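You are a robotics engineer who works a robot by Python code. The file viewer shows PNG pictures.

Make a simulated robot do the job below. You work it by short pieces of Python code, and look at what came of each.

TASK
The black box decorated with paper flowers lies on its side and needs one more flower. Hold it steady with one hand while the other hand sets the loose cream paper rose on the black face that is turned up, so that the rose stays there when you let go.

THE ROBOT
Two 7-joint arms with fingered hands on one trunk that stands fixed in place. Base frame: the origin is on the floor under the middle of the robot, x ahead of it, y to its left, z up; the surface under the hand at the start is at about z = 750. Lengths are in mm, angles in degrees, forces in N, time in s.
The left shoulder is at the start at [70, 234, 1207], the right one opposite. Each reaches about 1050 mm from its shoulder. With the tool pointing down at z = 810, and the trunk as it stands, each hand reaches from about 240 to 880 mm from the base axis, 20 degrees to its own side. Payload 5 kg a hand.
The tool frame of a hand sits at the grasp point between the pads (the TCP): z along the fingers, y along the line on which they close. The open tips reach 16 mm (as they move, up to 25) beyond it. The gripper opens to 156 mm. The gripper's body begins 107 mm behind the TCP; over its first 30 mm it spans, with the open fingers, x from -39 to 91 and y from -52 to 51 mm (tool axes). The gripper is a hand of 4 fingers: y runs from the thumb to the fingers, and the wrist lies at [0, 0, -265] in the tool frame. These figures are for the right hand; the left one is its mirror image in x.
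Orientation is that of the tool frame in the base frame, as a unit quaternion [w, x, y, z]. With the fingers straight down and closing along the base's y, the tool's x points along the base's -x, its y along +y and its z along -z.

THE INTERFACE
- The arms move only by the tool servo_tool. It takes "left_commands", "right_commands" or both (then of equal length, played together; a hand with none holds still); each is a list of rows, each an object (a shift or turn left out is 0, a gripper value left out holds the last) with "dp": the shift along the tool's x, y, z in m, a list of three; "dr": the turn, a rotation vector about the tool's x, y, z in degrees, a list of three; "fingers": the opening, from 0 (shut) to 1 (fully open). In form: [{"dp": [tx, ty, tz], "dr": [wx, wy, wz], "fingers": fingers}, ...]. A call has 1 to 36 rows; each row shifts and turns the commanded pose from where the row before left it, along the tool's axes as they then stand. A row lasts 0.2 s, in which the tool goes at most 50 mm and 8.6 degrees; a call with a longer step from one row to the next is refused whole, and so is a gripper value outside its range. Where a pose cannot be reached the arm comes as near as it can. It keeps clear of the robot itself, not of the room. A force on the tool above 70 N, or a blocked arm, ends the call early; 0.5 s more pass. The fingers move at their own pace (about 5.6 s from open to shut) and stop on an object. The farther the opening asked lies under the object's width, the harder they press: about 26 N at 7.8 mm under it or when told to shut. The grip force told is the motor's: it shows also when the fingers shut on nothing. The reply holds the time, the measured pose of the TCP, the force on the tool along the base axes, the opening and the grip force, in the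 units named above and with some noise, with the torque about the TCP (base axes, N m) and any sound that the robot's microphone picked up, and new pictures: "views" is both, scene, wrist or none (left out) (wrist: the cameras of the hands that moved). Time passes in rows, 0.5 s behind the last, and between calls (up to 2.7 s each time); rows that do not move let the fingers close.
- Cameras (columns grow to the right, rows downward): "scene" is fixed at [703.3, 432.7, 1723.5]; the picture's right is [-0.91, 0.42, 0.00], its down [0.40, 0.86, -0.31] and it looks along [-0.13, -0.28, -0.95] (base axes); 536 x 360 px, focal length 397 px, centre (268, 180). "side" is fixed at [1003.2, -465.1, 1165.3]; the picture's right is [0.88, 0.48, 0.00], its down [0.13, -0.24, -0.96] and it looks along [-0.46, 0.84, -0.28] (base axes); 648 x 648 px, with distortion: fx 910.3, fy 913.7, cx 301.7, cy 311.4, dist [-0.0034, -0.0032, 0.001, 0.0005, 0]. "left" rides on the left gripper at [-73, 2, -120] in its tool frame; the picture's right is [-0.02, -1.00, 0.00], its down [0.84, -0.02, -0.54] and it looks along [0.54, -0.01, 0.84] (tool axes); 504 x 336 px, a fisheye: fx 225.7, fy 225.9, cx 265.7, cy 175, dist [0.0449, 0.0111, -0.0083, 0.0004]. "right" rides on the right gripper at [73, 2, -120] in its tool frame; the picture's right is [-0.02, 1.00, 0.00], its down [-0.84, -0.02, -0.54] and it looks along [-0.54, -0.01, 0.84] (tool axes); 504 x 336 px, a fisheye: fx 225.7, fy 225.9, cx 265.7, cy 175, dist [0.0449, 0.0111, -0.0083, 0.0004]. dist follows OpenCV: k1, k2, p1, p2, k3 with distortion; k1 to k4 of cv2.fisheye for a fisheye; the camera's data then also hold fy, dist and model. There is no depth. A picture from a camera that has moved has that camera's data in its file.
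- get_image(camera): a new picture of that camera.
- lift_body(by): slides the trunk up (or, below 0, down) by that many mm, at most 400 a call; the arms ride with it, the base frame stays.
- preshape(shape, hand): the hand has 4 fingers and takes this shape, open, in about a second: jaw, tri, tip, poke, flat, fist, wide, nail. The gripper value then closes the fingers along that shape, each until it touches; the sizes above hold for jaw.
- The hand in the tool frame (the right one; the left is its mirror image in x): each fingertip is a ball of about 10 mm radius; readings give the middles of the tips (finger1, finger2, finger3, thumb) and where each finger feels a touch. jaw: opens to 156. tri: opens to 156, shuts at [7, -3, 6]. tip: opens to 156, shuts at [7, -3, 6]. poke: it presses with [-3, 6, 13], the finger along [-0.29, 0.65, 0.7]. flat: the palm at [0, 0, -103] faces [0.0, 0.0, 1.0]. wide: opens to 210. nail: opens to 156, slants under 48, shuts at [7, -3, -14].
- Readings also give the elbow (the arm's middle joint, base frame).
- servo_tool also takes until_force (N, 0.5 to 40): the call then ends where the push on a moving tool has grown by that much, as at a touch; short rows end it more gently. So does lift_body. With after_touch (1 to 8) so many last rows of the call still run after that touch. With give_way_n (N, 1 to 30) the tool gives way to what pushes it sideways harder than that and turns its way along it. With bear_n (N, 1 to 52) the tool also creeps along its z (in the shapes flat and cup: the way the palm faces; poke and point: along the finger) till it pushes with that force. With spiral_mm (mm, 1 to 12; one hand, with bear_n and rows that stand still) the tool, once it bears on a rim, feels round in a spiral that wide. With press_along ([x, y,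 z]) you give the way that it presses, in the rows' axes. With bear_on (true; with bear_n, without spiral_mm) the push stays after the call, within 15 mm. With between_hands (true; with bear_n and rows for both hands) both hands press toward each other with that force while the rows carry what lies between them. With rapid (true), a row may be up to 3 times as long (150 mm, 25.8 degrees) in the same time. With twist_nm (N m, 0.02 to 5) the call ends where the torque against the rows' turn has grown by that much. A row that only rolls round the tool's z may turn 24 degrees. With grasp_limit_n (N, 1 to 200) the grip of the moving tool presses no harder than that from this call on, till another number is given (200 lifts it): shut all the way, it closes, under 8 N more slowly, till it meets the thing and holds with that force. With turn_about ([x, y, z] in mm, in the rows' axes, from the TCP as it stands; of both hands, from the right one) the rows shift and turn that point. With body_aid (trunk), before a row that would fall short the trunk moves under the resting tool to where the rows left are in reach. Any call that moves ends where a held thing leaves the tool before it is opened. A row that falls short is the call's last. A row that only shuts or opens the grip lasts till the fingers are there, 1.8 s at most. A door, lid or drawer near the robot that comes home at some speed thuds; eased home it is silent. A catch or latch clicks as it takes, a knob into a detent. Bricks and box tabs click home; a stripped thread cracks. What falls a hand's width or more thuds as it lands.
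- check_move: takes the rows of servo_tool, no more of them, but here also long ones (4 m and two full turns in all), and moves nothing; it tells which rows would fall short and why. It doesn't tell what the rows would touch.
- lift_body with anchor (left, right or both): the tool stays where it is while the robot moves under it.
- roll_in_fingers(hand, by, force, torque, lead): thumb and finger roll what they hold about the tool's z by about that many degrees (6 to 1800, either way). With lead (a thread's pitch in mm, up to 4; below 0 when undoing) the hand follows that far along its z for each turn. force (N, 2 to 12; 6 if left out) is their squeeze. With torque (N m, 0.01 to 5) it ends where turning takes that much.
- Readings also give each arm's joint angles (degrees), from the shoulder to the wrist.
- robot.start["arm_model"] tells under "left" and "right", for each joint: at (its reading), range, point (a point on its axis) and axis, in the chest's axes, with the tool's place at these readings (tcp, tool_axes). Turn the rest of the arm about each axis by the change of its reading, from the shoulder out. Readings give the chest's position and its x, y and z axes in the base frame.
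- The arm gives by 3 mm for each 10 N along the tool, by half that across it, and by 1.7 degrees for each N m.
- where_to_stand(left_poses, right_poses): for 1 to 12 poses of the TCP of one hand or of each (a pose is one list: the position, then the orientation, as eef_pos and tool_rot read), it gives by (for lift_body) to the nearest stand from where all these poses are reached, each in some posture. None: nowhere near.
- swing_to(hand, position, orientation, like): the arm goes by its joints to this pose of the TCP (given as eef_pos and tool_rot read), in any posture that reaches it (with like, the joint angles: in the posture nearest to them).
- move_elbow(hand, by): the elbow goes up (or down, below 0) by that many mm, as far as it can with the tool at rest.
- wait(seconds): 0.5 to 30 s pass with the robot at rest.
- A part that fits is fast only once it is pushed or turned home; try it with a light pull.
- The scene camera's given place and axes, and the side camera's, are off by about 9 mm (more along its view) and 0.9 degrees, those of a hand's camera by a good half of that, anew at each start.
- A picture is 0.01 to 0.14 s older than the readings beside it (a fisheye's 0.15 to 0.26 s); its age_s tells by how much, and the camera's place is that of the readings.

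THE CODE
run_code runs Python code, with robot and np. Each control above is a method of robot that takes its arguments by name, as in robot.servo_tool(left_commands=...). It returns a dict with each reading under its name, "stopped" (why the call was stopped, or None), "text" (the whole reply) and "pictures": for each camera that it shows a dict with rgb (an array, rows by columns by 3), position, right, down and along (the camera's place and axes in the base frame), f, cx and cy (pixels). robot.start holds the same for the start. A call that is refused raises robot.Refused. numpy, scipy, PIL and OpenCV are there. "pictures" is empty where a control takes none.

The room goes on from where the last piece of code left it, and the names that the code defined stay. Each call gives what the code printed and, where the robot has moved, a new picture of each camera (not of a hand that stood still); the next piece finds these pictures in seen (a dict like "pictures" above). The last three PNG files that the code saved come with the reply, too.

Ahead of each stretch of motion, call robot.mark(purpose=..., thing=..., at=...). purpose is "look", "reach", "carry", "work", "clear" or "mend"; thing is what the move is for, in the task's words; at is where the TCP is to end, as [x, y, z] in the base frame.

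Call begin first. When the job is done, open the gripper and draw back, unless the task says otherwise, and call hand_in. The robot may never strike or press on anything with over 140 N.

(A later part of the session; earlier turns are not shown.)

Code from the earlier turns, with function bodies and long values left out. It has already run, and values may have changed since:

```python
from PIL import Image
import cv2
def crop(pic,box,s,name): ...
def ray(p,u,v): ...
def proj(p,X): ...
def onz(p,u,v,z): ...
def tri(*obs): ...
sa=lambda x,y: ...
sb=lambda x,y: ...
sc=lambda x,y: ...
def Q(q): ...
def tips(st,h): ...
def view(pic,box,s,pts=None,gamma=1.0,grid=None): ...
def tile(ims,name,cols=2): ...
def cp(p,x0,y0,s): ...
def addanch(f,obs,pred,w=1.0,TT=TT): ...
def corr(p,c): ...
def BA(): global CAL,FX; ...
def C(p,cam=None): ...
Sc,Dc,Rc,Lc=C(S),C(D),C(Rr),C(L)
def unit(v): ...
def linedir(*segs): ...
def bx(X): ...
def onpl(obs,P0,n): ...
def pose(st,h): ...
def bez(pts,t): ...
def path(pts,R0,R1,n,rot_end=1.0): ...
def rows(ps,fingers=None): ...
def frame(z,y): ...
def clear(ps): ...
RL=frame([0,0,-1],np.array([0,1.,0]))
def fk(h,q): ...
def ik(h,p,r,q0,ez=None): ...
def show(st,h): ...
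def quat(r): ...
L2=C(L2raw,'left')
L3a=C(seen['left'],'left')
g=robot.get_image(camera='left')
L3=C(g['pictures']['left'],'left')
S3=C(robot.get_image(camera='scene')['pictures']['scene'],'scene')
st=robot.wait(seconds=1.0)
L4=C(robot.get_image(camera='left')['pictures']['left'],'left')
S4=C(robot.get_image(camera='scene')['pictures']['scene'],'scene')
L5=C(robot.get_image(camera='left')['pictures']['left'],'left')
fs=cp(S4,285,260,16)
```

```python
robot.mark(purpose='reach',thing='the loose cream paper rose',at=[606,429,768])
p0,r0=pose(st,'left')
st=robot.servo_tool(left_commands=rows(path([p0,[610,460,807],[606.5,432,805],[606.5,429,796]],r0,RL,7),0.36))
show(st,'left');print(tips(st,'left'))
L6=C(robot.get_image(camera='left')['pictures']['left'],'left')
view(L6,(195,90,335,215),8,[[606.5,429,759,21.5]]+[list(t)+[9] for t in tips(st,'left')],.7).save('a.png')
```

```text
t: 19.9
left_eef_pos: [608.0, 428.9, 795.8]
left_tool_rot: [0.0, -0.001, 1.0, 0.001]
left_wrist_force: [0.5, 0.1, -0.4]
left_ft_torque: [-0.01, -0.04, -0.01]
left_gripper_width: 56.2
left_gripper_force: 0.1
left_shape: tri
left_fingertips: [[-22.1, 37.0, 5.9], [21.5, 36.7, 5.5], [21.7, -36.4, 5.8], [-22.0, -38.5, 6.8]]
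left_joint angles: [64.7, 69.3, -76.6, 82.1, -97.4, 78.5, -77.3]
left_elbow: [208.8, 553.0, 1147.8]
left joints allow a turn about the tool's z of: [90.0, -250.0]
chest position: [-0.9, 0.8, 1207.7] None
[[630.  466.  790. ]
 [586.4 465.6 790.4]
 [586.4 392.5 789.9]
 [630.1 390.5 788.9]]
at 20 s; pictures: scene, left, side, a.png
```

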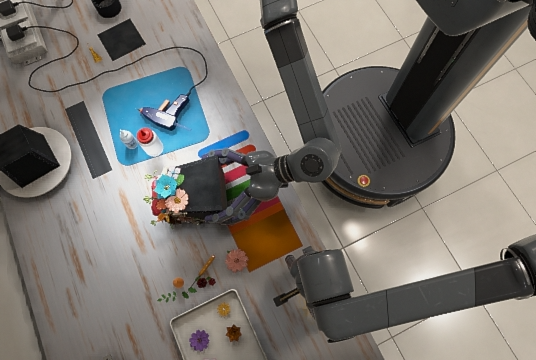

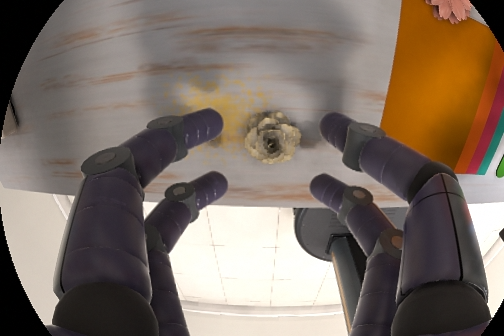

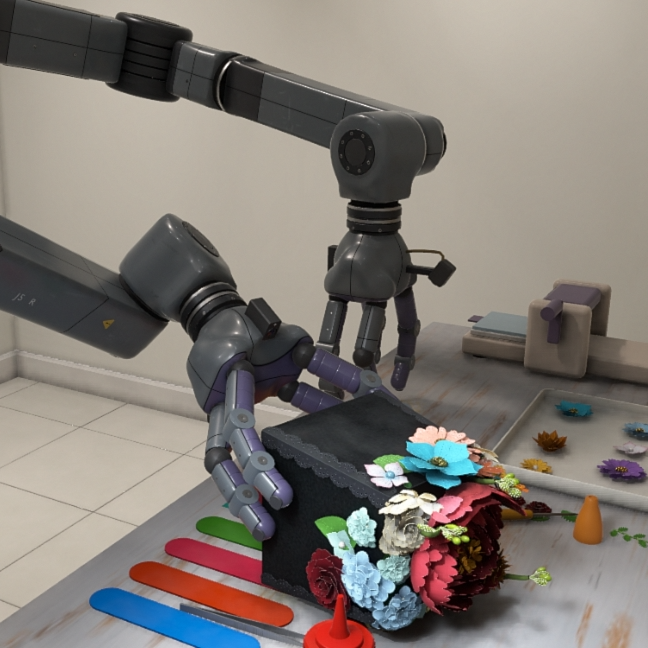

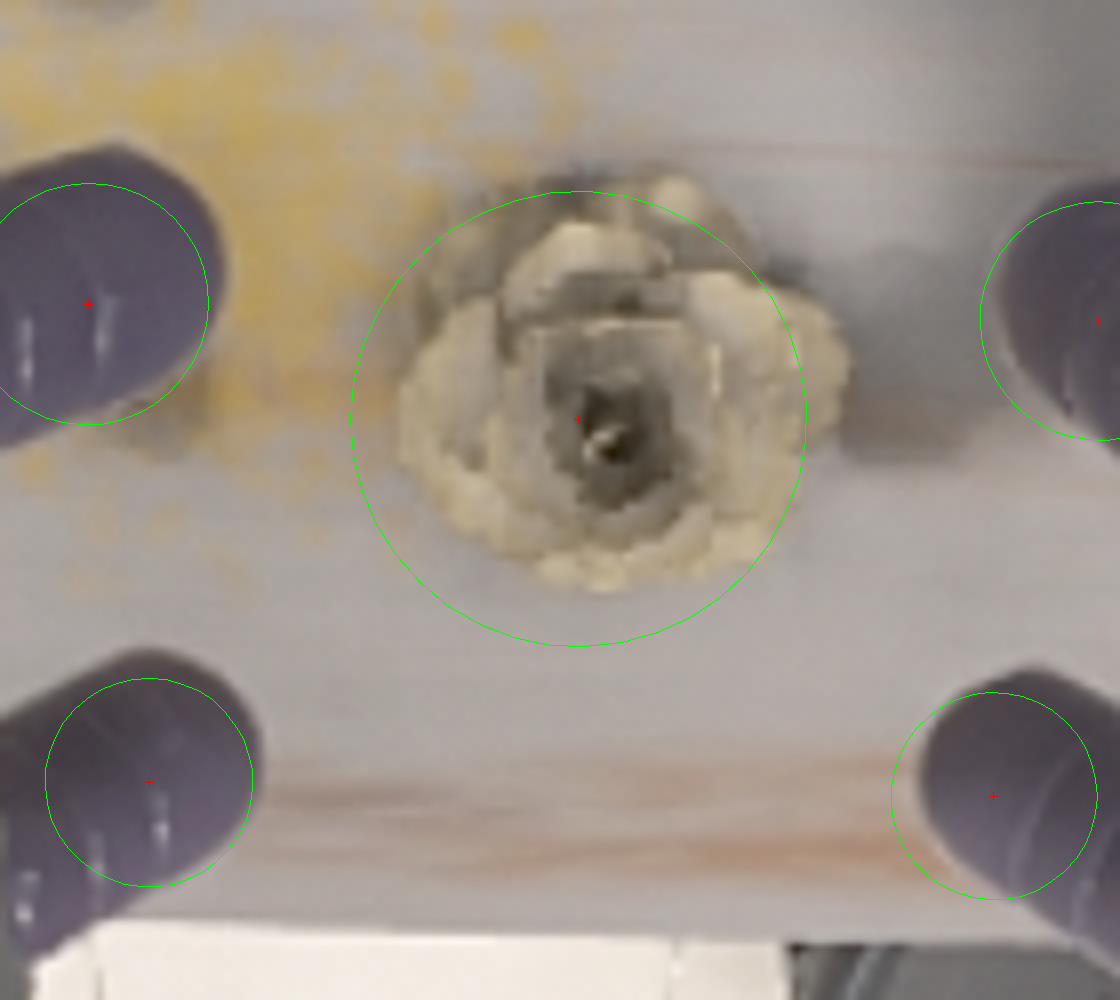

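```python
robot.mark(purpose='reach',thing='the loose cream paper rose',at=[609,426,768])
p0,r0=pose(st,'left')
st=robot.servo_tool(left_commands=rows(path([p0,[609,426.3,785],[609,426.3,768]],r0,r0,6)),until_force=4)
show(st,'left')
if st['left_eef_pos'][2]<772:
    st=robot.servo_tool(left_commands=[{'fingers':0.0}]*2,grasp_limit_n=4)
    show(st,'both');print(tips(st,'left'))
L7=C(robot.get_image(camera='left')['pictures']['left'],'left')
view(L7,(195,90,345,215),7,None,.7).save('a.png')
```

```text
t: 21.6
left_eef_pos: [608.5, 425.1, 769.4]
left_tool_rot: [0.0, -0.001, 1.0, 0.0]
left_wrist_force: [-1.0, 0.9, 0.3]
left_ft_torque: [0.03, 0.01, 0.01]
left_gripper_width: 56.2
left_gripper_force: 0.0
left_shape: tri
left_fingertips: [[-22.1, 37.0, 5.9], [21.5, 36.7, 5.5], [21.7, -36.4, 5.8], [-22.0, -38.5, 6.8]]
left_joint angles: [62.8, 67.9, -77.2, 80.4, -98.0, 76.0, -77.5]
left_elbow: [218.0, 546.0, 1140.7]
left joints allow a turn about the tool's z of: [90.0, -250.0]
chest position: [-0.9, 0.7, 1207.6] None
t: 24.5
left_eef_pos: [608.5, 425.3, 769.4]
left_tool_rot: [0.0, -0.001, 1.0, 0.0]
left_wrist_force: [-0.8, -0.3, 1.1]
left_mean force: [-0.18, -0.12, 0.44]
left_ft_torque: [0.04, 0.03, 0.04]
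left_gripper_width: 0.8
left_gripper_force: 3.5
left_shape: tri
left_fingertips: [[-20.9, 9.8, 6.3], [22.4, 18.5, 7.2], [21.4, -13.1, 6.1], [-23.6, -6.2, 5.4]]
left_touch: [-, [17.2, 17.2, 14.4], [17.2, -12.6, 14.1], -]
left_joint angles: [62.8, 67.9, -77.2, 80.4, -98.0, 76.0, -77.5]
left_elbow: [218.0, 546.0, 1140.7]
right_eef_pos: [713.9, 134.9, 831.4]
right_tool_rot: [0.493, 0.15, 0.853, -0.089]
right_wrist_force: [-0.3, 0.9, -0.2]
right_mean force: [0.02, 0.03, 0.46]
right_ft_torque: [-0.03, -0.03, -0.02]
right_gripper_width: 132.7
right_gripper_force: 5.8
right_shape: jaw
right_fingertips: [[22.0, 71.4, 6.3], [-22.1, 74.2, 8.6], [-22.4, -75.3, 7.6], [21.9, -74.6, 7.2]]
right_touch: [[22.2, 64.7, 5.5], [-23.1, 64.5, -33.6], [-23.5, -67.1, -31.4], [22.4, -66.2, -3.1]]
right_joint angles: [78.9, -4.7, -119.0, 78.0, 28.0, -88.8, 33.6]
right_elbow: [409.2, -177.5, 1122.4]
left joints allow a turn about the tool's z of: [90.0, -250.0]
chest position: [-1.0, 0.7, 1207.6] None
[[629.4 435.1 763.1]
 [586.1 443.8 762.2]
 [587.1 412.2 763.3]
 [632.1 419.1 764. ]]
at 25 s; pictures: scene, left, side, a.png
```

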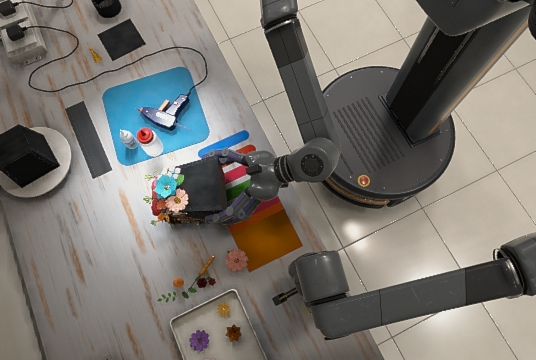

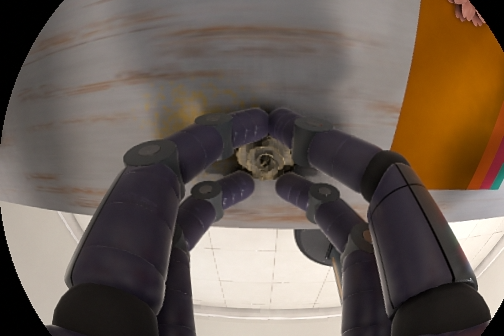

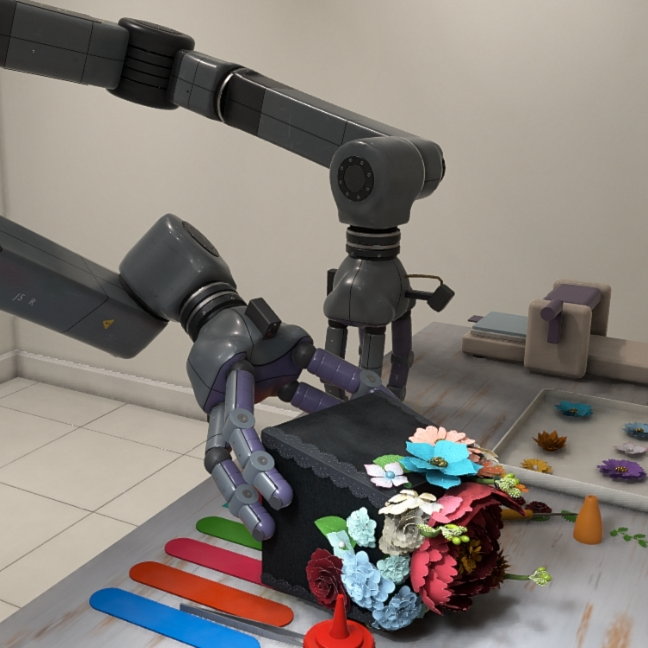

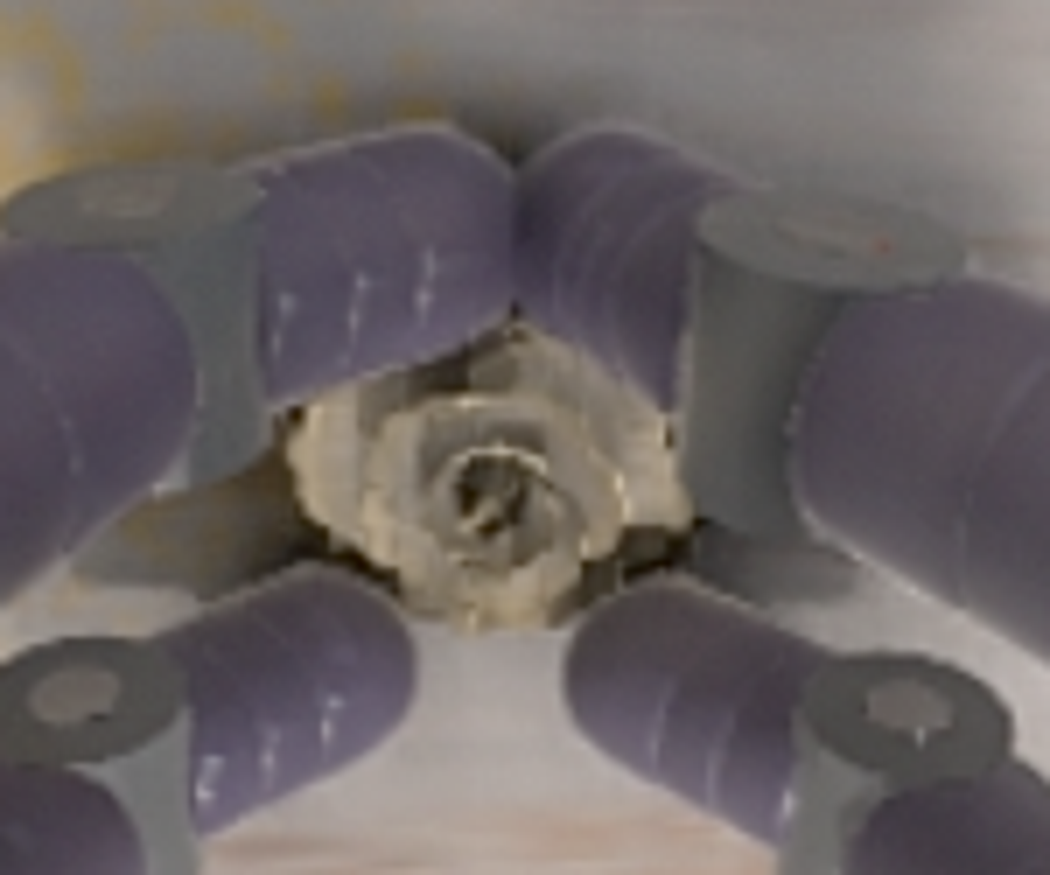

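```python
def ortho(p,x0,x1,y0,y1,z,res=.5):
    xs=np.arange(x1,x0,-res);ys=np.arange(y1,y0,-res)
    X,Y=np.meshgrid(xs,ys,indexing='ij');uv=proj(p,np.c_[X.ravel(),Y.ravel(),np.full(X.size,z)]).astype(np.float32).reshape(*X.shape,2)
    return cv2.remap(np.asarray(p['rgb']).astype(np.uint8),uv[...,0],uv[...,1],cv2.INTER_CUBIC)
f6=cp(L6,195,90,8);f7=cp(L7,195,90,7)
for z in (750,755,760,765,770): print(z,onz(*f6(615,440),z),onz(*f7(490,495),z),onz(*cp(L5,295,100,8)(500,440),z),'left edge',onz(*f6(400,410),z),onz(*f7(288,450),z),onz(*cp(L5,295,100,8)(297,410),z))
ims=[Image.fromarray(ortho(p,540,680,320,540,750,.4)) for p in (L2,L5,L6,L7)]
tile(ims,'a.png')
tile([view(L2,(370,120,400,150),12),view(L5,(425,160,455,190),12),view(L6,(365,145,395,175),12),view(L7,(380,160,410,190),12)],'b.png')
```

```text
750 [600.2 425.2 750. ] [599.6 428.2 750. ] [596.  421.3 750. ] left edge [603.1 446.7 750. ] [604.3 448.3 750. ] [598.6 446.1 750. ]
755 [602.6 425.4 755. ] [602.4 428.2 755. ] [598.6 423.7 755. ] left edge [605.4 446.2 755. ] [606.9 447.6 755. ] [601.1 447.8 755. ]
760 [605.  425.6 760. ] [605.3 428.2 760. ] [601.2 426.1 760. ] left edge [607.7 445.7 760. ] [609.6 446.9 760. ] [603.6 449.5 760. ]
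765 [607.4 425.7 765. ] [608.1 428.2 765. ] [603.8 428.6 765. ] left edge [610.  445.2 765. ] [612.3 446.2 765. ] [606.2 451.2 765. ]
770 [609.8 425.9 770. ] [611.  428.3 770. ] [606.4 431.  770. ] left edge [612.3 444.7 770. ] [615.  445.5 770. ] [608.7 452.9 770. ]
at 25 s; pictures: a.png, b.png
```

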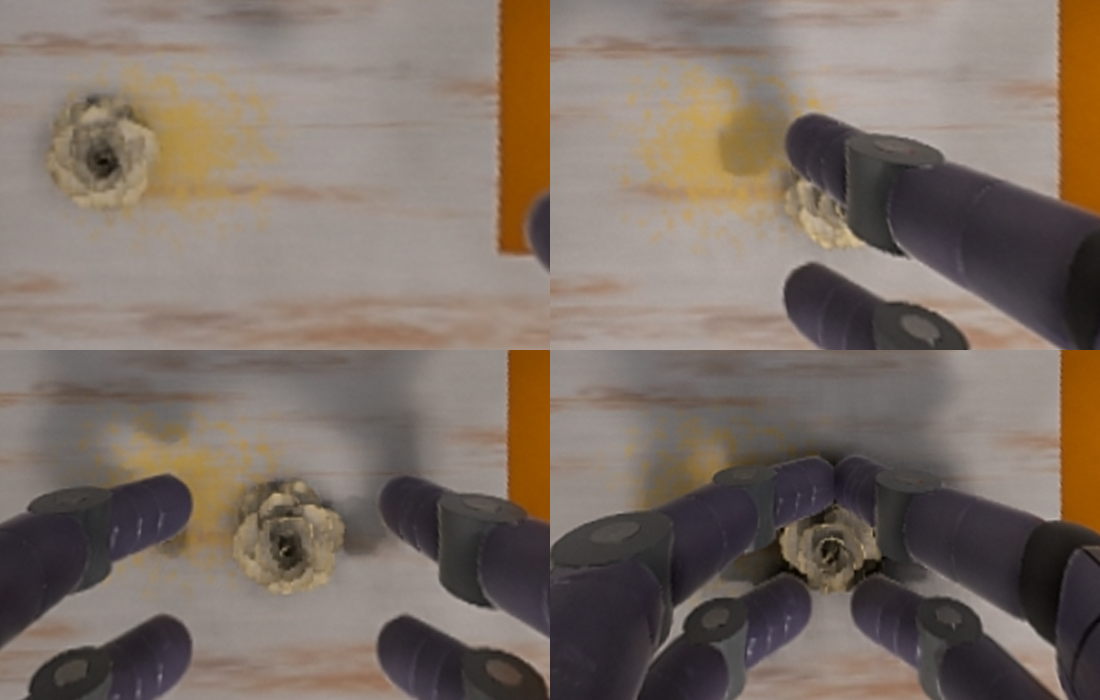

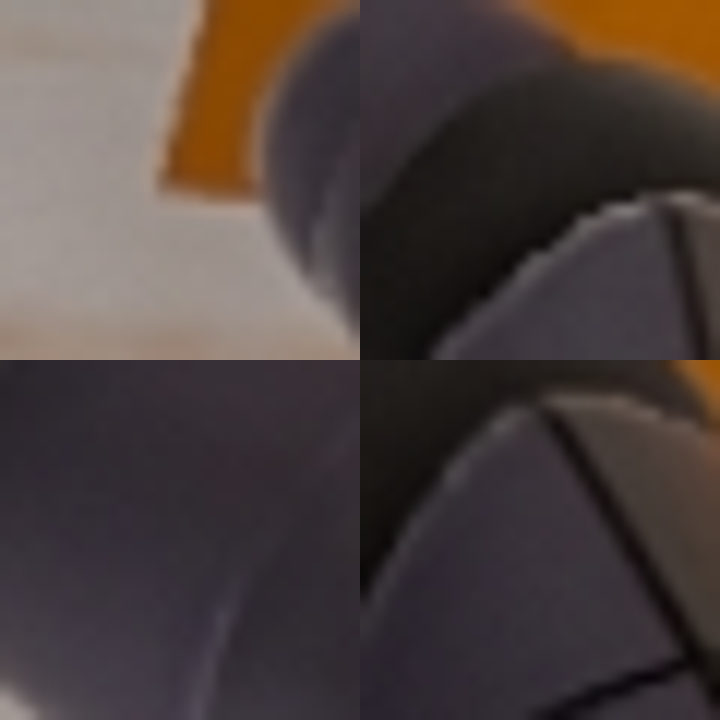

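```python
def avg(cam,n=6):
    ps=[robot.get_image(camera=cam)['pictures'][cam] for _ in range(n)]
    p=dict(ps[-1]);p['rgb']=np.mean([np.asarray(q['rgb'],float) for q in ps],0)
    for k in ('position',): p[k]=np.mean([q[k] for q in ps],0)
    return C(p,cam)
L8=avg('left')
gam=lambda a_,g=.75:(255*(a_/255.)**g).astype(np.uint8)
tile([Image.fromarray(gam(ortho(p,x-35,x+35,y-35,y+35,760,.11))) for p,x,y in ((L2,622,499),(L3a,614,458),(L6,608,426),(L8,608,426))],'a.png')
view(Dc,(370,375,430,420),16,[[622,499,z] for z in (750,760,770,780)]+[[622+21.5*np.cos(t),499+21.5*np.sin(t),750] for t in np.linspace(0,6.28,24)],.7).save('b.png')
```

```text
at 25 s; pictures: a.png, b.png
```

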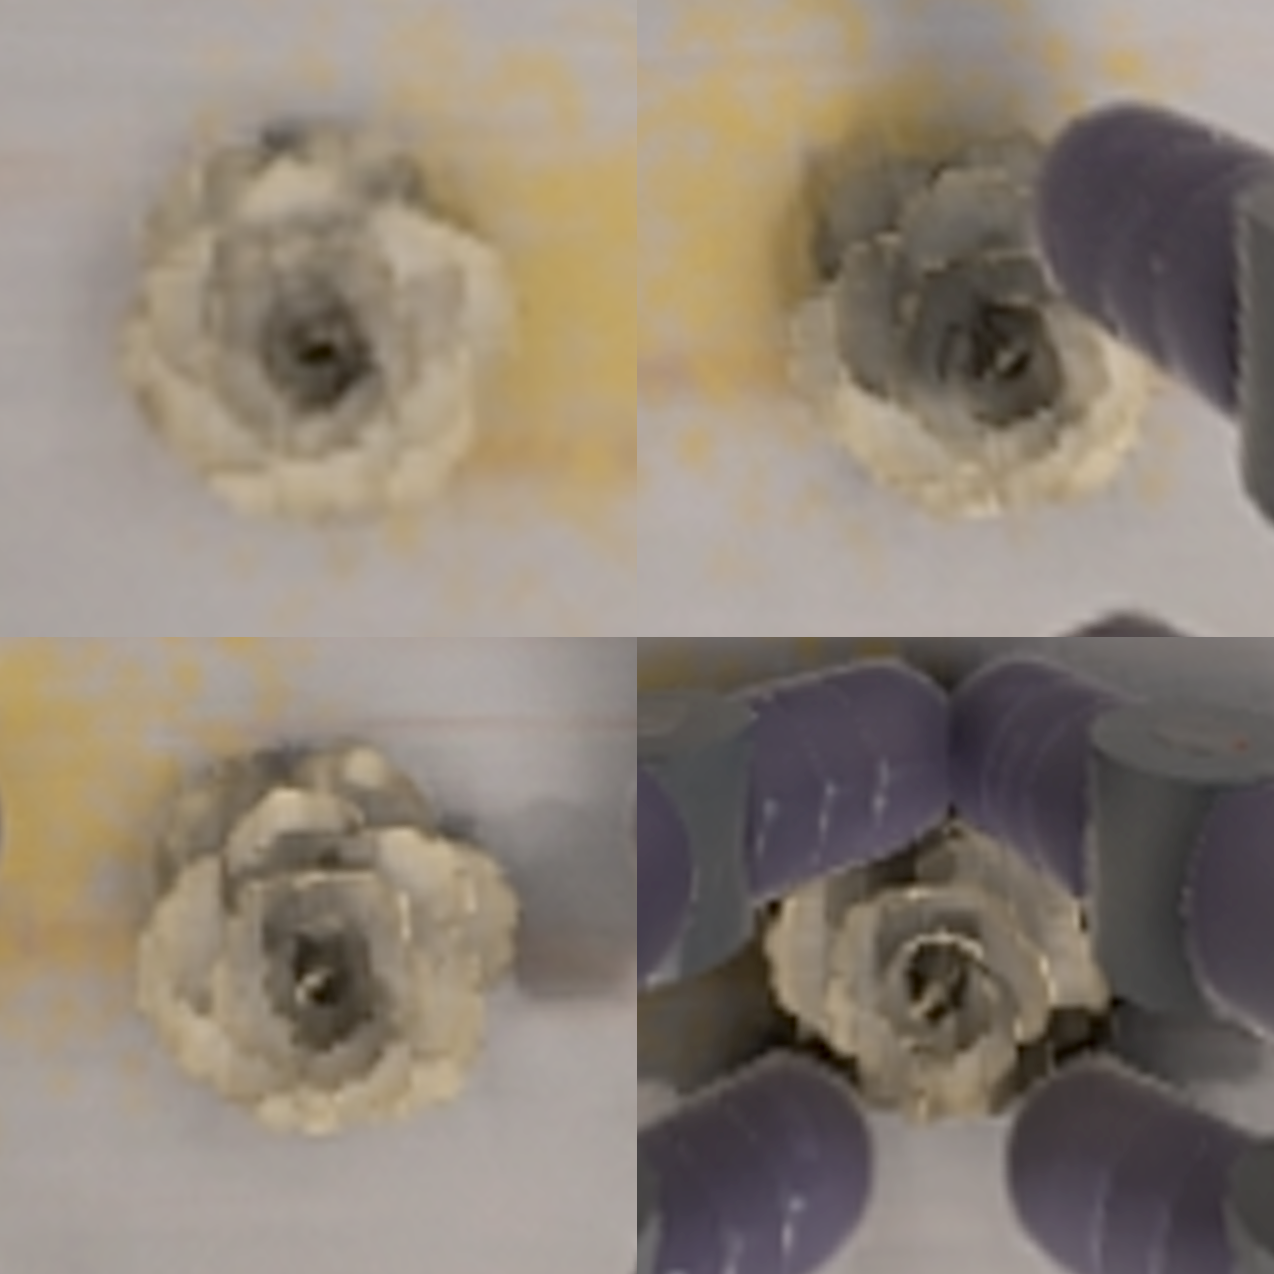

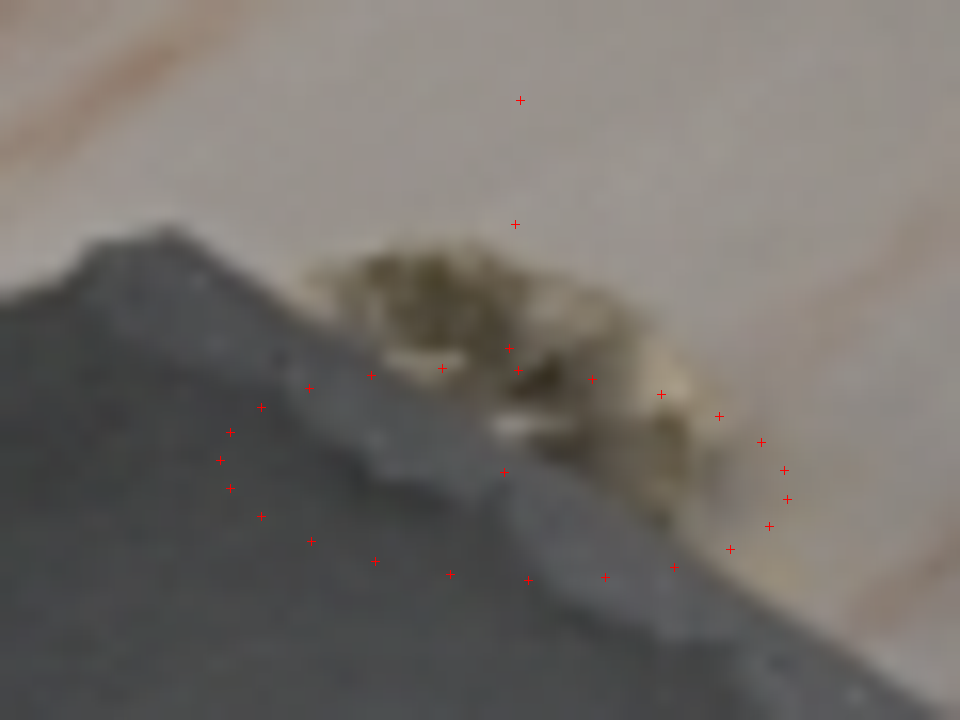

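```python
robot.mark(purpose='mend',thing='the loose cream paper rose',at=[584,429,766])
p0,r0=pose(st,'left')
st=robot.servo_tool(left_commands=[{'fingers':0.37}]+rows(path([p0,[584,428.5,769.4]],r0,r0,5),0.37))
show(st,'left');print(tips(st,'left'))
L9=avg('left')
view(L9,(190,75,350,190),7,[list(t)+[9] for t in tips(st,'left')],.7).save('a.png')
```

```text
t: 26.7
left_eef_pos: [584.9, 428.9, 768.7]
left_tool_rot: [0.001, -0.001, 1.0, 0.001]
left_wrist_force: [1.0, -0.9, 0.1]
left_ft_torque: [0.0, 0.01, -0.01]
left_gripper_width: 56.8
left_gripper_force: 0.1
left_shape: tri
left_fingertips: [[-22.0, 38.0, 5.9], [21.6, 38.0, 5.7], [22.1, -38.4, 6.3], [-22.1, -37.6, 7.0]]
left_joint angles: [61.5, 71.8, -77.3, 85.3, -97.7, 74.9, -76.3]
left_elbow: [196.3, 556.6, 1147.2]
left joints allow a turn about the tool's z of: [90.0, -240.0]
chest position: [-1.0, 0.8, 1207.6] None
[[606.8 467.  762.9]
 [563.2 466.9 763. ]
 [562.9 390.5 762.3]
 [607.1 391.4 761.7]]
at 27 s; pictures: scene, left, side, a.png
```

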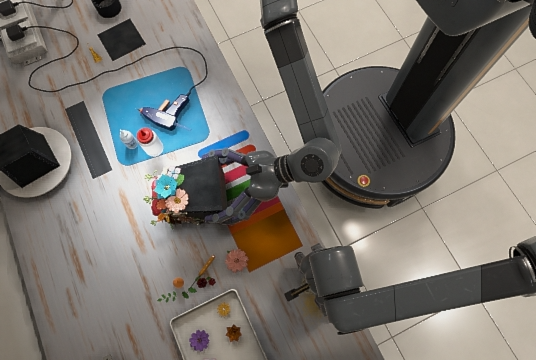

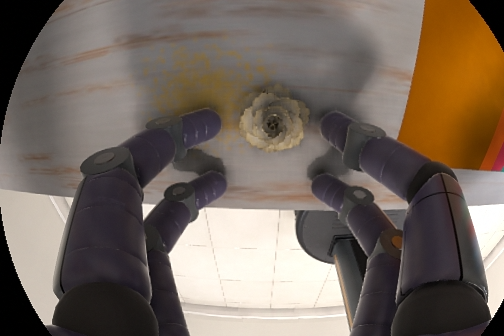

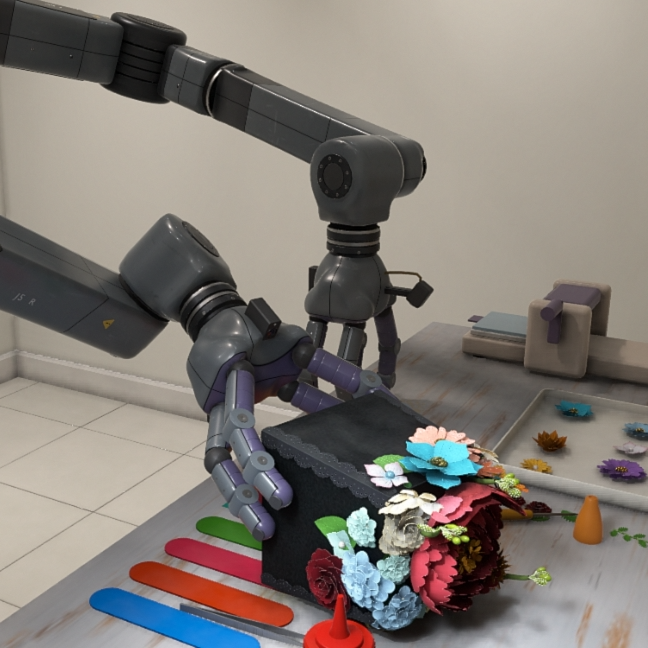

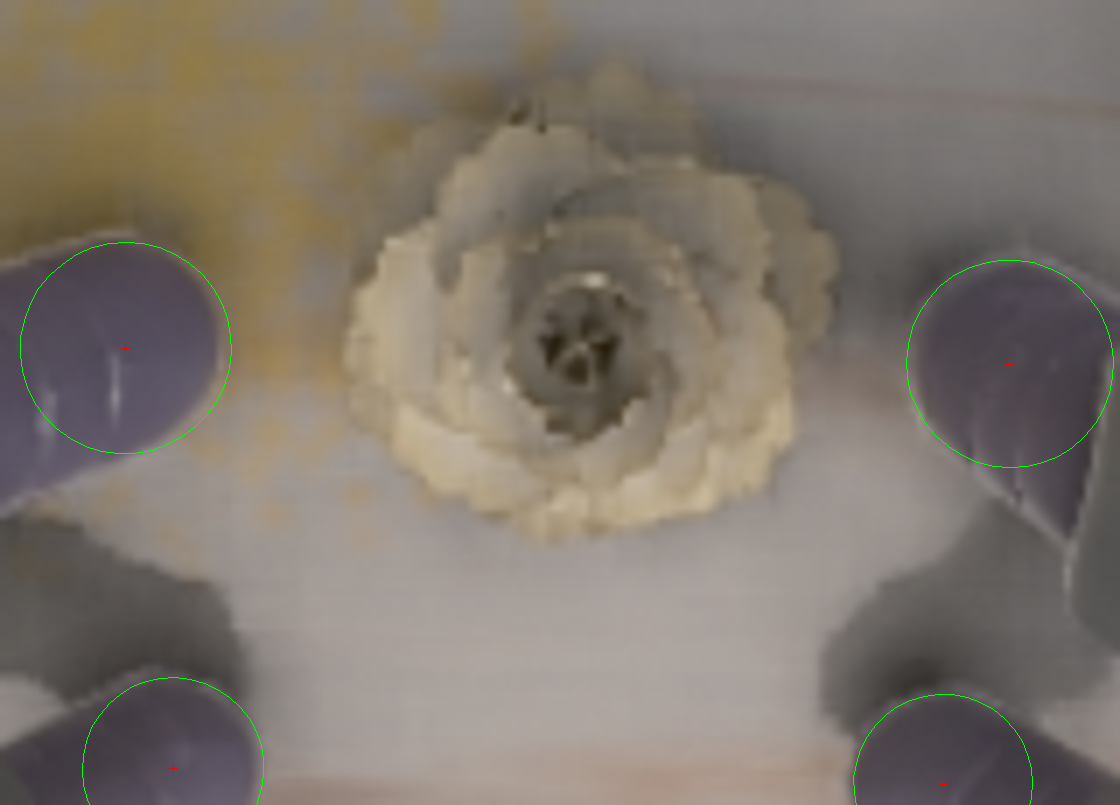

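```python
f9=cp(L9,190,75,7)
print(onz(*f9(590,302),756),onz(*f9(580,350),764),onz(*f9(610,62),753),onz(*f9(560,542),758),onz(*f9(345,350),756),onz(*f9(838,270),754))
p0,r0=pose(st,'left')
st=robot.servo_tool(left_commands=[{'dp':[0,-0.0005,0.001]}]*2+[{'dp':[0,0,0.001]}]*8,until_force=2)
show(st,'left');print(tips(st,'left'))
```

```text
[609.  427.6 756. ] [607.5 428.6 764. ] [629.5 426.6 753. ] [586.4 429.5 758. ] [604.1 449.  756. ] [612.2 405.8 754. ]
t: 27.9
left_eef_pos: [585.2, 427.6, 767.7]
left_tool_rot: [0.0, -0.001, 1.0, 0.0]
left_wrist_force: [0.2, 0.1, -0.1]
left_ft_torque: [-0.03, 0.05, 0.03]
left_gripper_width: 57.0
left_gripper_force: 0.1
left_shape: tri
left_fingertips: [[-21.9, 39.5, 6.0], [21.6, 38.0, 5.7], [22.1, -38.4, 6.3], [-22.1, -37.6, 7.0]]
left_touch: [-, [21.5, 38.0, 17.9], [22.1, -37.5, 17.6], -]
left_joint angles: [61.4, 71.6, -77.3, 85.2, -97.7, 74.9, -76.2]
left_elbow: [196.7, 555.6, 1148.6]
left joints allow a turn about the tool's z of: [90.0, -240.0]
chest position: [-1.0, 0.6, 1207.6]
stopped in row 3 (left hand): the force on the tool changed by as much as was asked; the commanded pose now lies on the row's line, as far along as the tool got stopped in row 3 (left hand): the force on the tool changed by as much as was asked; the commanded pose now lies on the row's line, as far along as the tool got
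[[607.  467.1 761.7]
 [563.5 465.6 762. ]
 [563.2 389.2 761.4]
 [607.4 390.  760.7]]
at 28 s; pictures: scene, side
```

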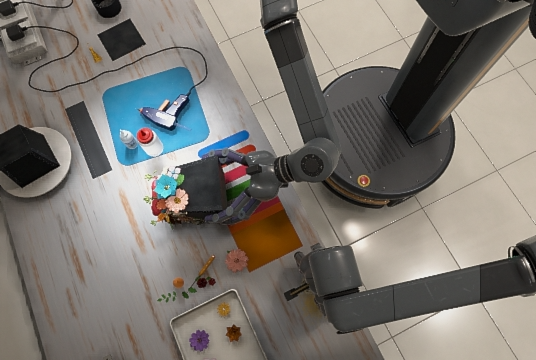

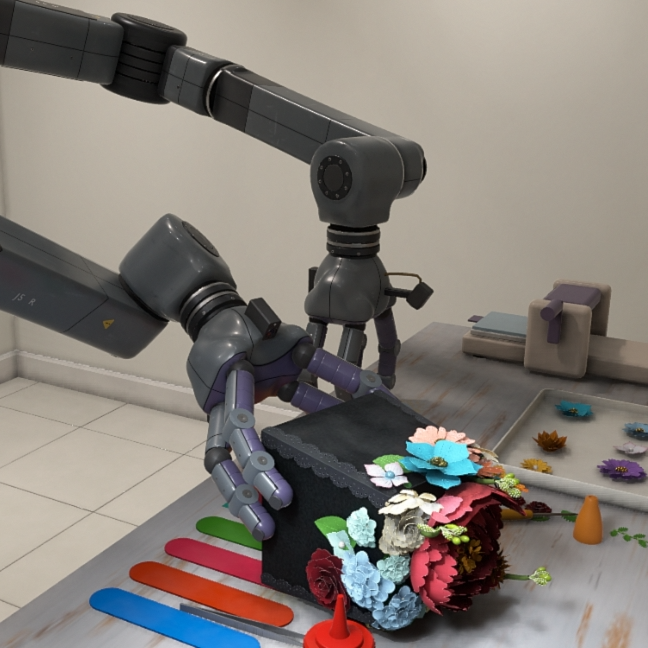

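```python
robot.mark(purpose='reach',thing='the loose cream paper rose',at=[586,428,768.5])
st=robot.servo_tool(left_commands=[{'dp':[-0.001,0,-0.0008],'fingers':0.0},{'fingers':0.0},{'fingers':0.0}],grasp_limit_n=4)
show(st,'left');print(tips(st,'left'))
L10=avg('left')
view(L10,(190,75,350,190),7,[list(t)+[9] for t in tips(st,'left')],.7).save('a.png')
```

```text
t: 28.9
left_eef_pos: [584.5, 427.5, 768.3]
left_tool_rot: [0.0, -0.001, 1.0, 0.0]
left_wrist_force: [0.9, 0.3, 0.6]
left_mean force: [0.21, 0.17, -0.24]
left_ft_torque: [-0.01, -0.03, 0.03]
left_gripper_width: 29.9
left_gripper_force: 0.0
left_shape: tri
left_fingertips: [[-21.8, 26.9, 6.3], [22.4, 25.1, 6.2], [21.4, -25.9, 6.3], [-22.2, -23.2, 7.4]]
left_touch: [[-23.1, 22.2, 12.6], -, -, [-21.5, -15.0, 12.0]]
left_joint angles: [61.5, 71.5, -77.2, 85.1, -97.8, 75.0, -76.2]
left_elbow: [199.4, 555.8, 1145.5]
left joints allow a turn about the tool's z of: [90.0, -240.0]
chest position: [-1.0, 0.7, 1207.6] None
[[606.2 454.4 762. ]
 [562.  452.6 762.1]
 [563.2 401.6 762. ]
 [606.7 404.3 760.9]]
at 29 s; pictures: scene, left, side, a.png
```

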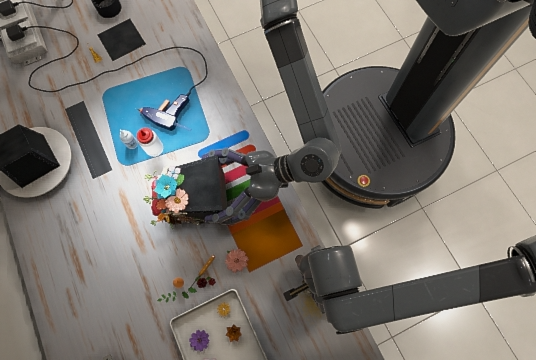

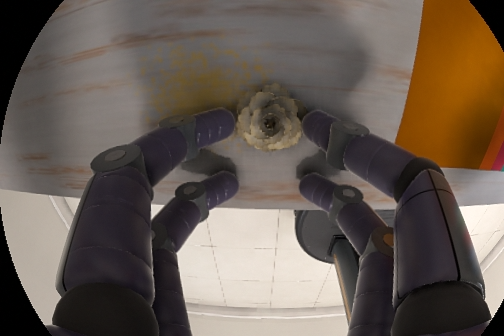

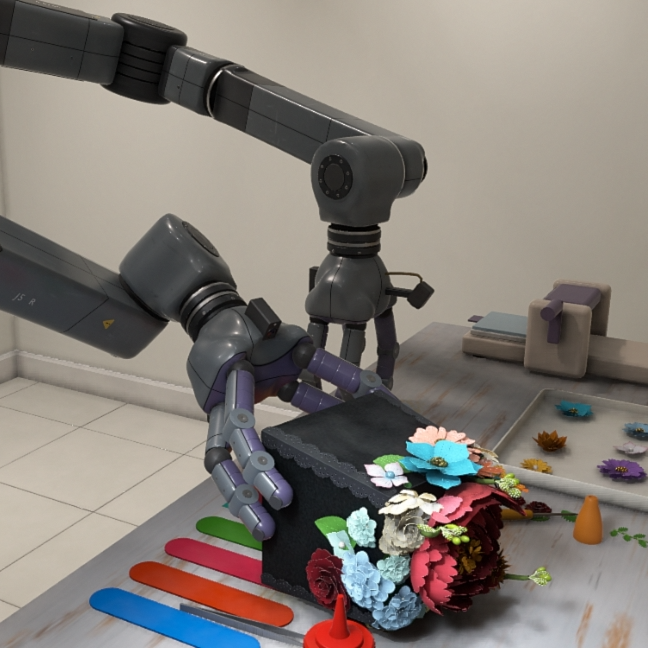

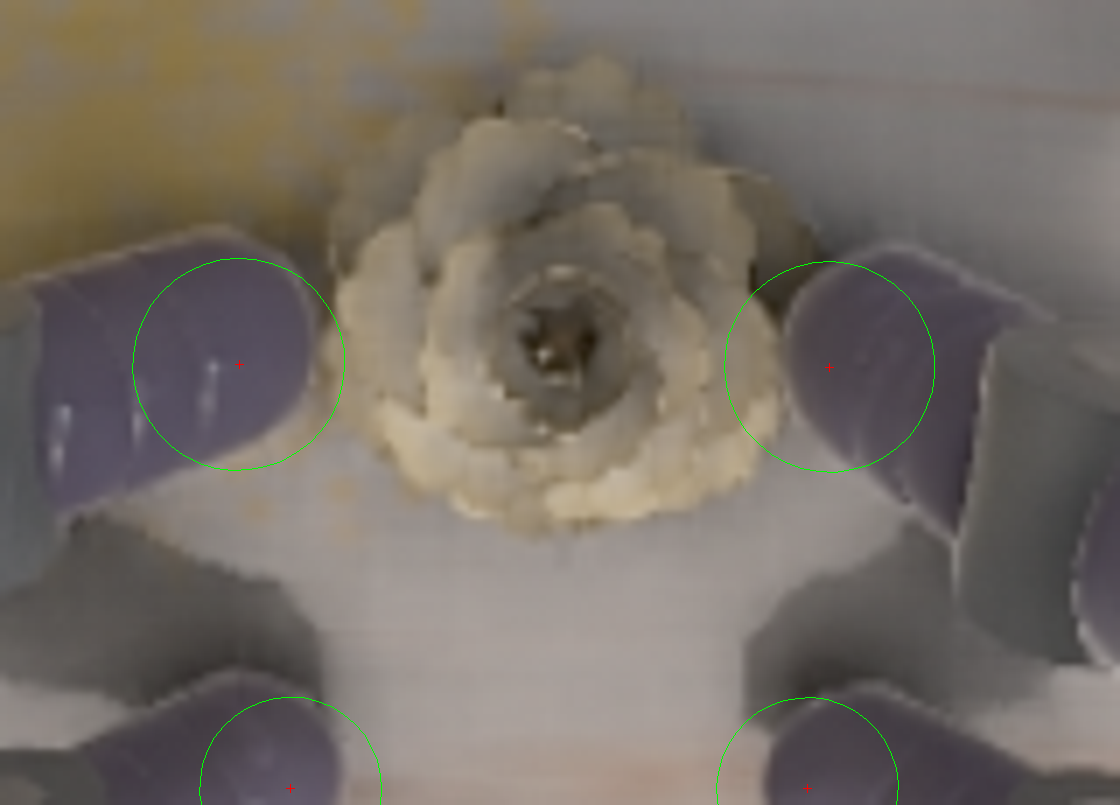

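```python
st=robot.wait(seconds=0.8)
show(st,'left');print(tips(st,'left'))
L11=avg('left')
view(L11,(190,75,350,190),7,[list(t)+[9] for t in tips(st,'left')],.7).save('a.png')
```

```text
t: 29.7
left_eef_pos: [584.5, 427.6, 768.3]
left_tool_rot: [0.0, -0.001, 1.0, 0.0]
left_wrist_force: [-0.6, -0.2, 0.8]
left_mean force: [-0.23, -0.46, 0.34]
left_ft_torque: [0.0, -0.05, 0.0]
left_gripper_width: 23.7
left_gripper_force: 0.1
left_shape: tri
left_fingertips: [[-22.1, 28.9, 5.3], [21.8, 14.5, 5.9], [22.3, -14.9, 6.1], [-22.0, -21.9, 6.3]]
left_joint angles: [61.5, 71.5, -77.2, 85.1, -97.8, 75.0, -76.2]
left_elbow: [199.4, 555.8, 1145.5]
chest position: [-1.0, 0.7, 1207.6] None
[[606.5 456.5 763. ]
 [562.7 442.1 762.4]
 [562.2 412.7 762.2]
 [606.5 405.7 762. ]]
at 30 s; pictures: scene, left, side, a.png
```

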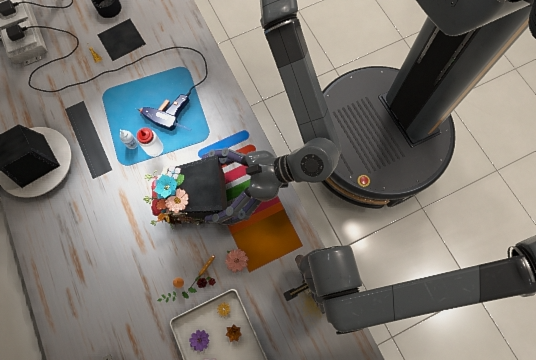

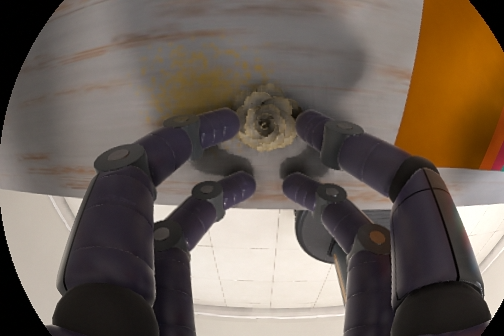

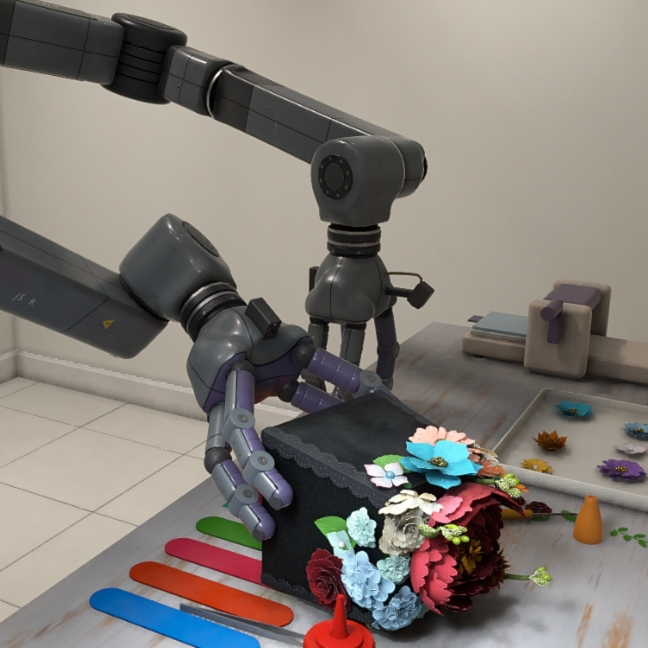

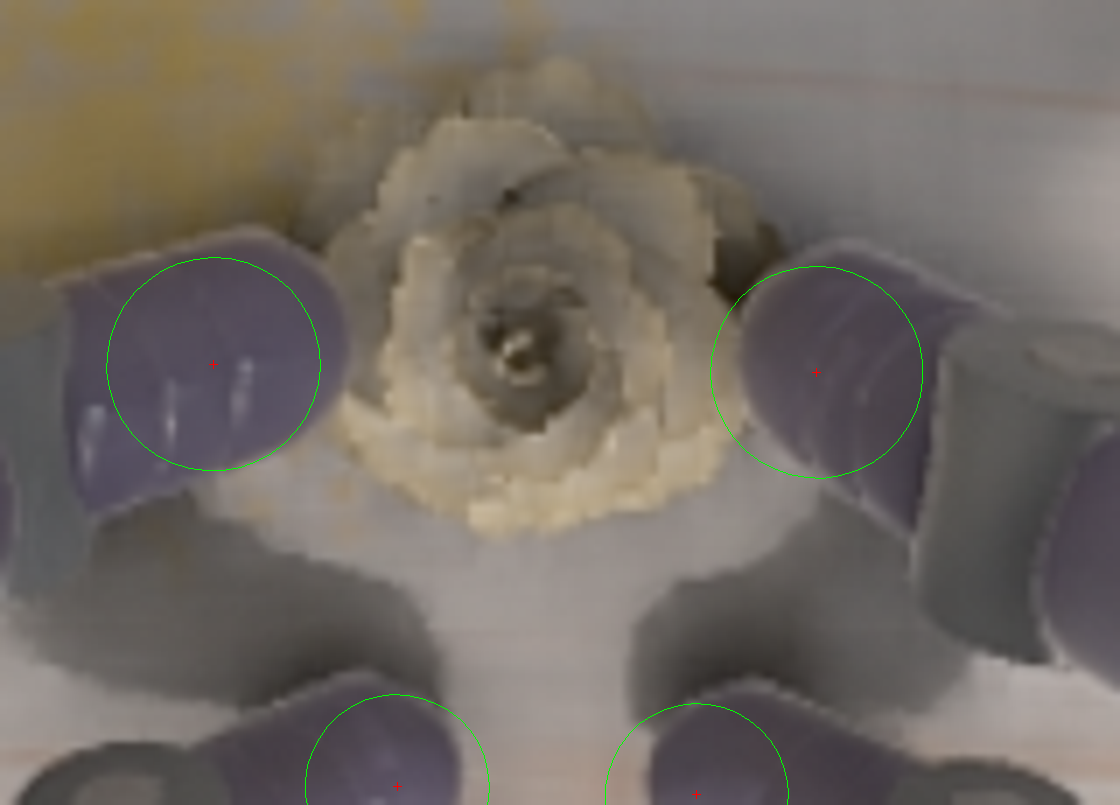

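```python
st=robot.wait(seconds=1.0)
show(st,'left');print(tips(st,'left'))
L11=avg('left')
view(L11,(190,75,350,190),7,[list(t)+[9] for t in tips(st,'left')],.7).save('a.png')
```

```text
t: 30.7
left_eef_pos: [585.4, 426.3, 769.5]
left_tool_rot: [0.001, -0.001, 1.0, 0.0]
left_wrist_force: [-0.2, 0.8, 0.8]
left_mean force: [-0.31, 0.11, 0.78]
left_ft_torque: [0.0, -0.02, 0.03]
left_gripper_width: 16.3
left_gripper_force: 3.8
left_shape: tri
left_fingertips: [[-22.4, 25.9, 6.6], [21.7, 8.0, 5.7], [22.0, -8.6, 6.6], [-22.0, -20.0, 5.9]]
left_touch: [[-22.0, 20.9, 12.6], -, -, [-20.7, -15.5, 12.6]]
left_joint angles: [61.5, 71.6, -77.2, 85.2, -97.8, 75.0, -76.2]
left_elbow: [199.4, 555.8, 1145.5]
chest position: [-1.1, 0.6, 1207.6] None
[[607.8 452.2 762.9]
 [563.7 434.3 763.8]
 [563.4 417.7 762.9]
 [607.5 406.3 763.6]]
at 31 s; pictures: scene, left, side, a.png
```

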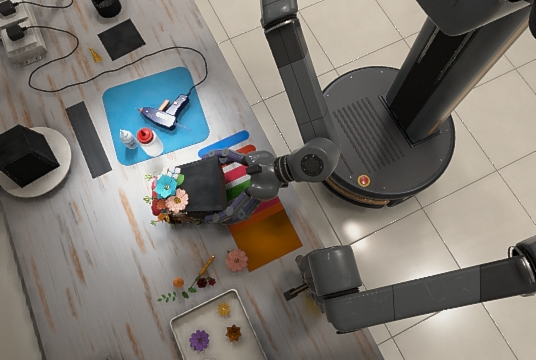

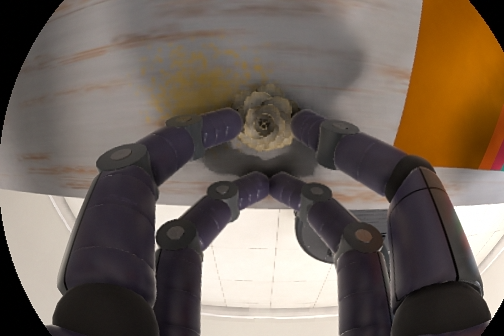

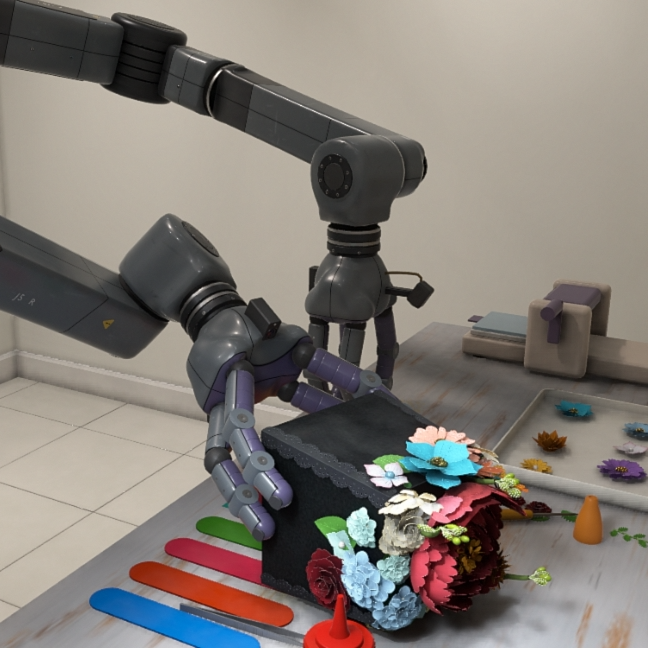

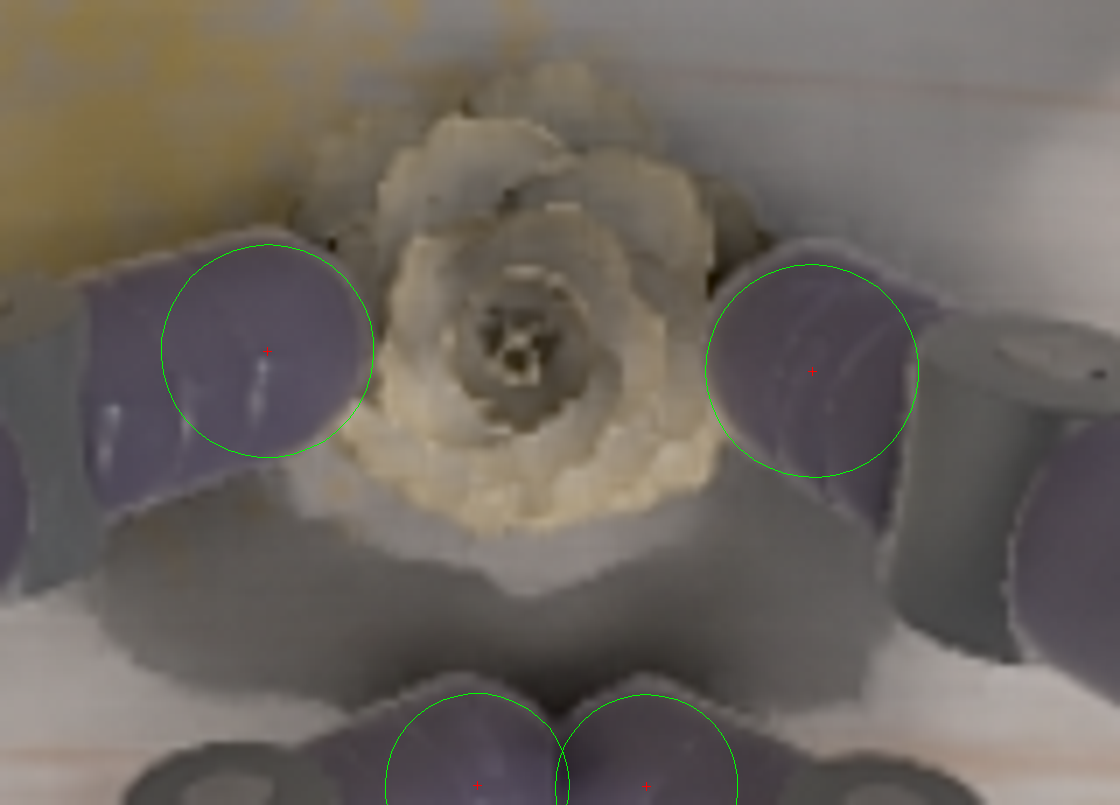

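```python
robot.mark(purpose='carry',thing='the loose cream paper rose',at=[585,427,777])
st=robot.servo_tool(left_commands=[{'dp':[0,0,-d/1000]} for d in (1,2,3,2)])
show(st,'left');print(tips(st,'left'))
L12=avg('left')
view(L12,(190,75,350,190),7,[list(t)+[9] for t in tips(st,'left')],.7).save('a.png')
```

```text
t: 32.0
left_eef_pos: [586.5, 427.5, 775.5]
left_tool_rot: [0.0, -0.001, 1.0, 0.0]
left_wrist_force: [0.8, -0.3, 0.0]
left_ft_torque: [-0.01, 0.04, 0.0]
left_gripper_width: 13.0
left_gripper_force: 3.0
left_shape: tri
left_fingertips: [[-22.1, 21.0, 4.8], [22.0, 6.8, 7.1], [22.1, -7.5, 7.4], [-22.0, -17.0, 4.6]]
left_touch: [[-21.2, 18.7, 14.6], -, -, [-19.5, -10.1, 10.6]]
left_joint angles: [61.9, 72.0, -76.9, 85.7, -97.6, 75.8, -76.2]
left_elbow: [197.7, 558.0, 1149.1]
left joints allow a turn about the tool's z of: [90.0, -240.0]
chest position: [-1.0, 0.7, 1207.6] None
[[608.6 448.5 770.7]
 [564.5 434.3 768.4]
 [564.4 420.  768.1]
 [608.5 410.5 770.9]]
at 32 s; pictures: scene, left, side, a.png
```

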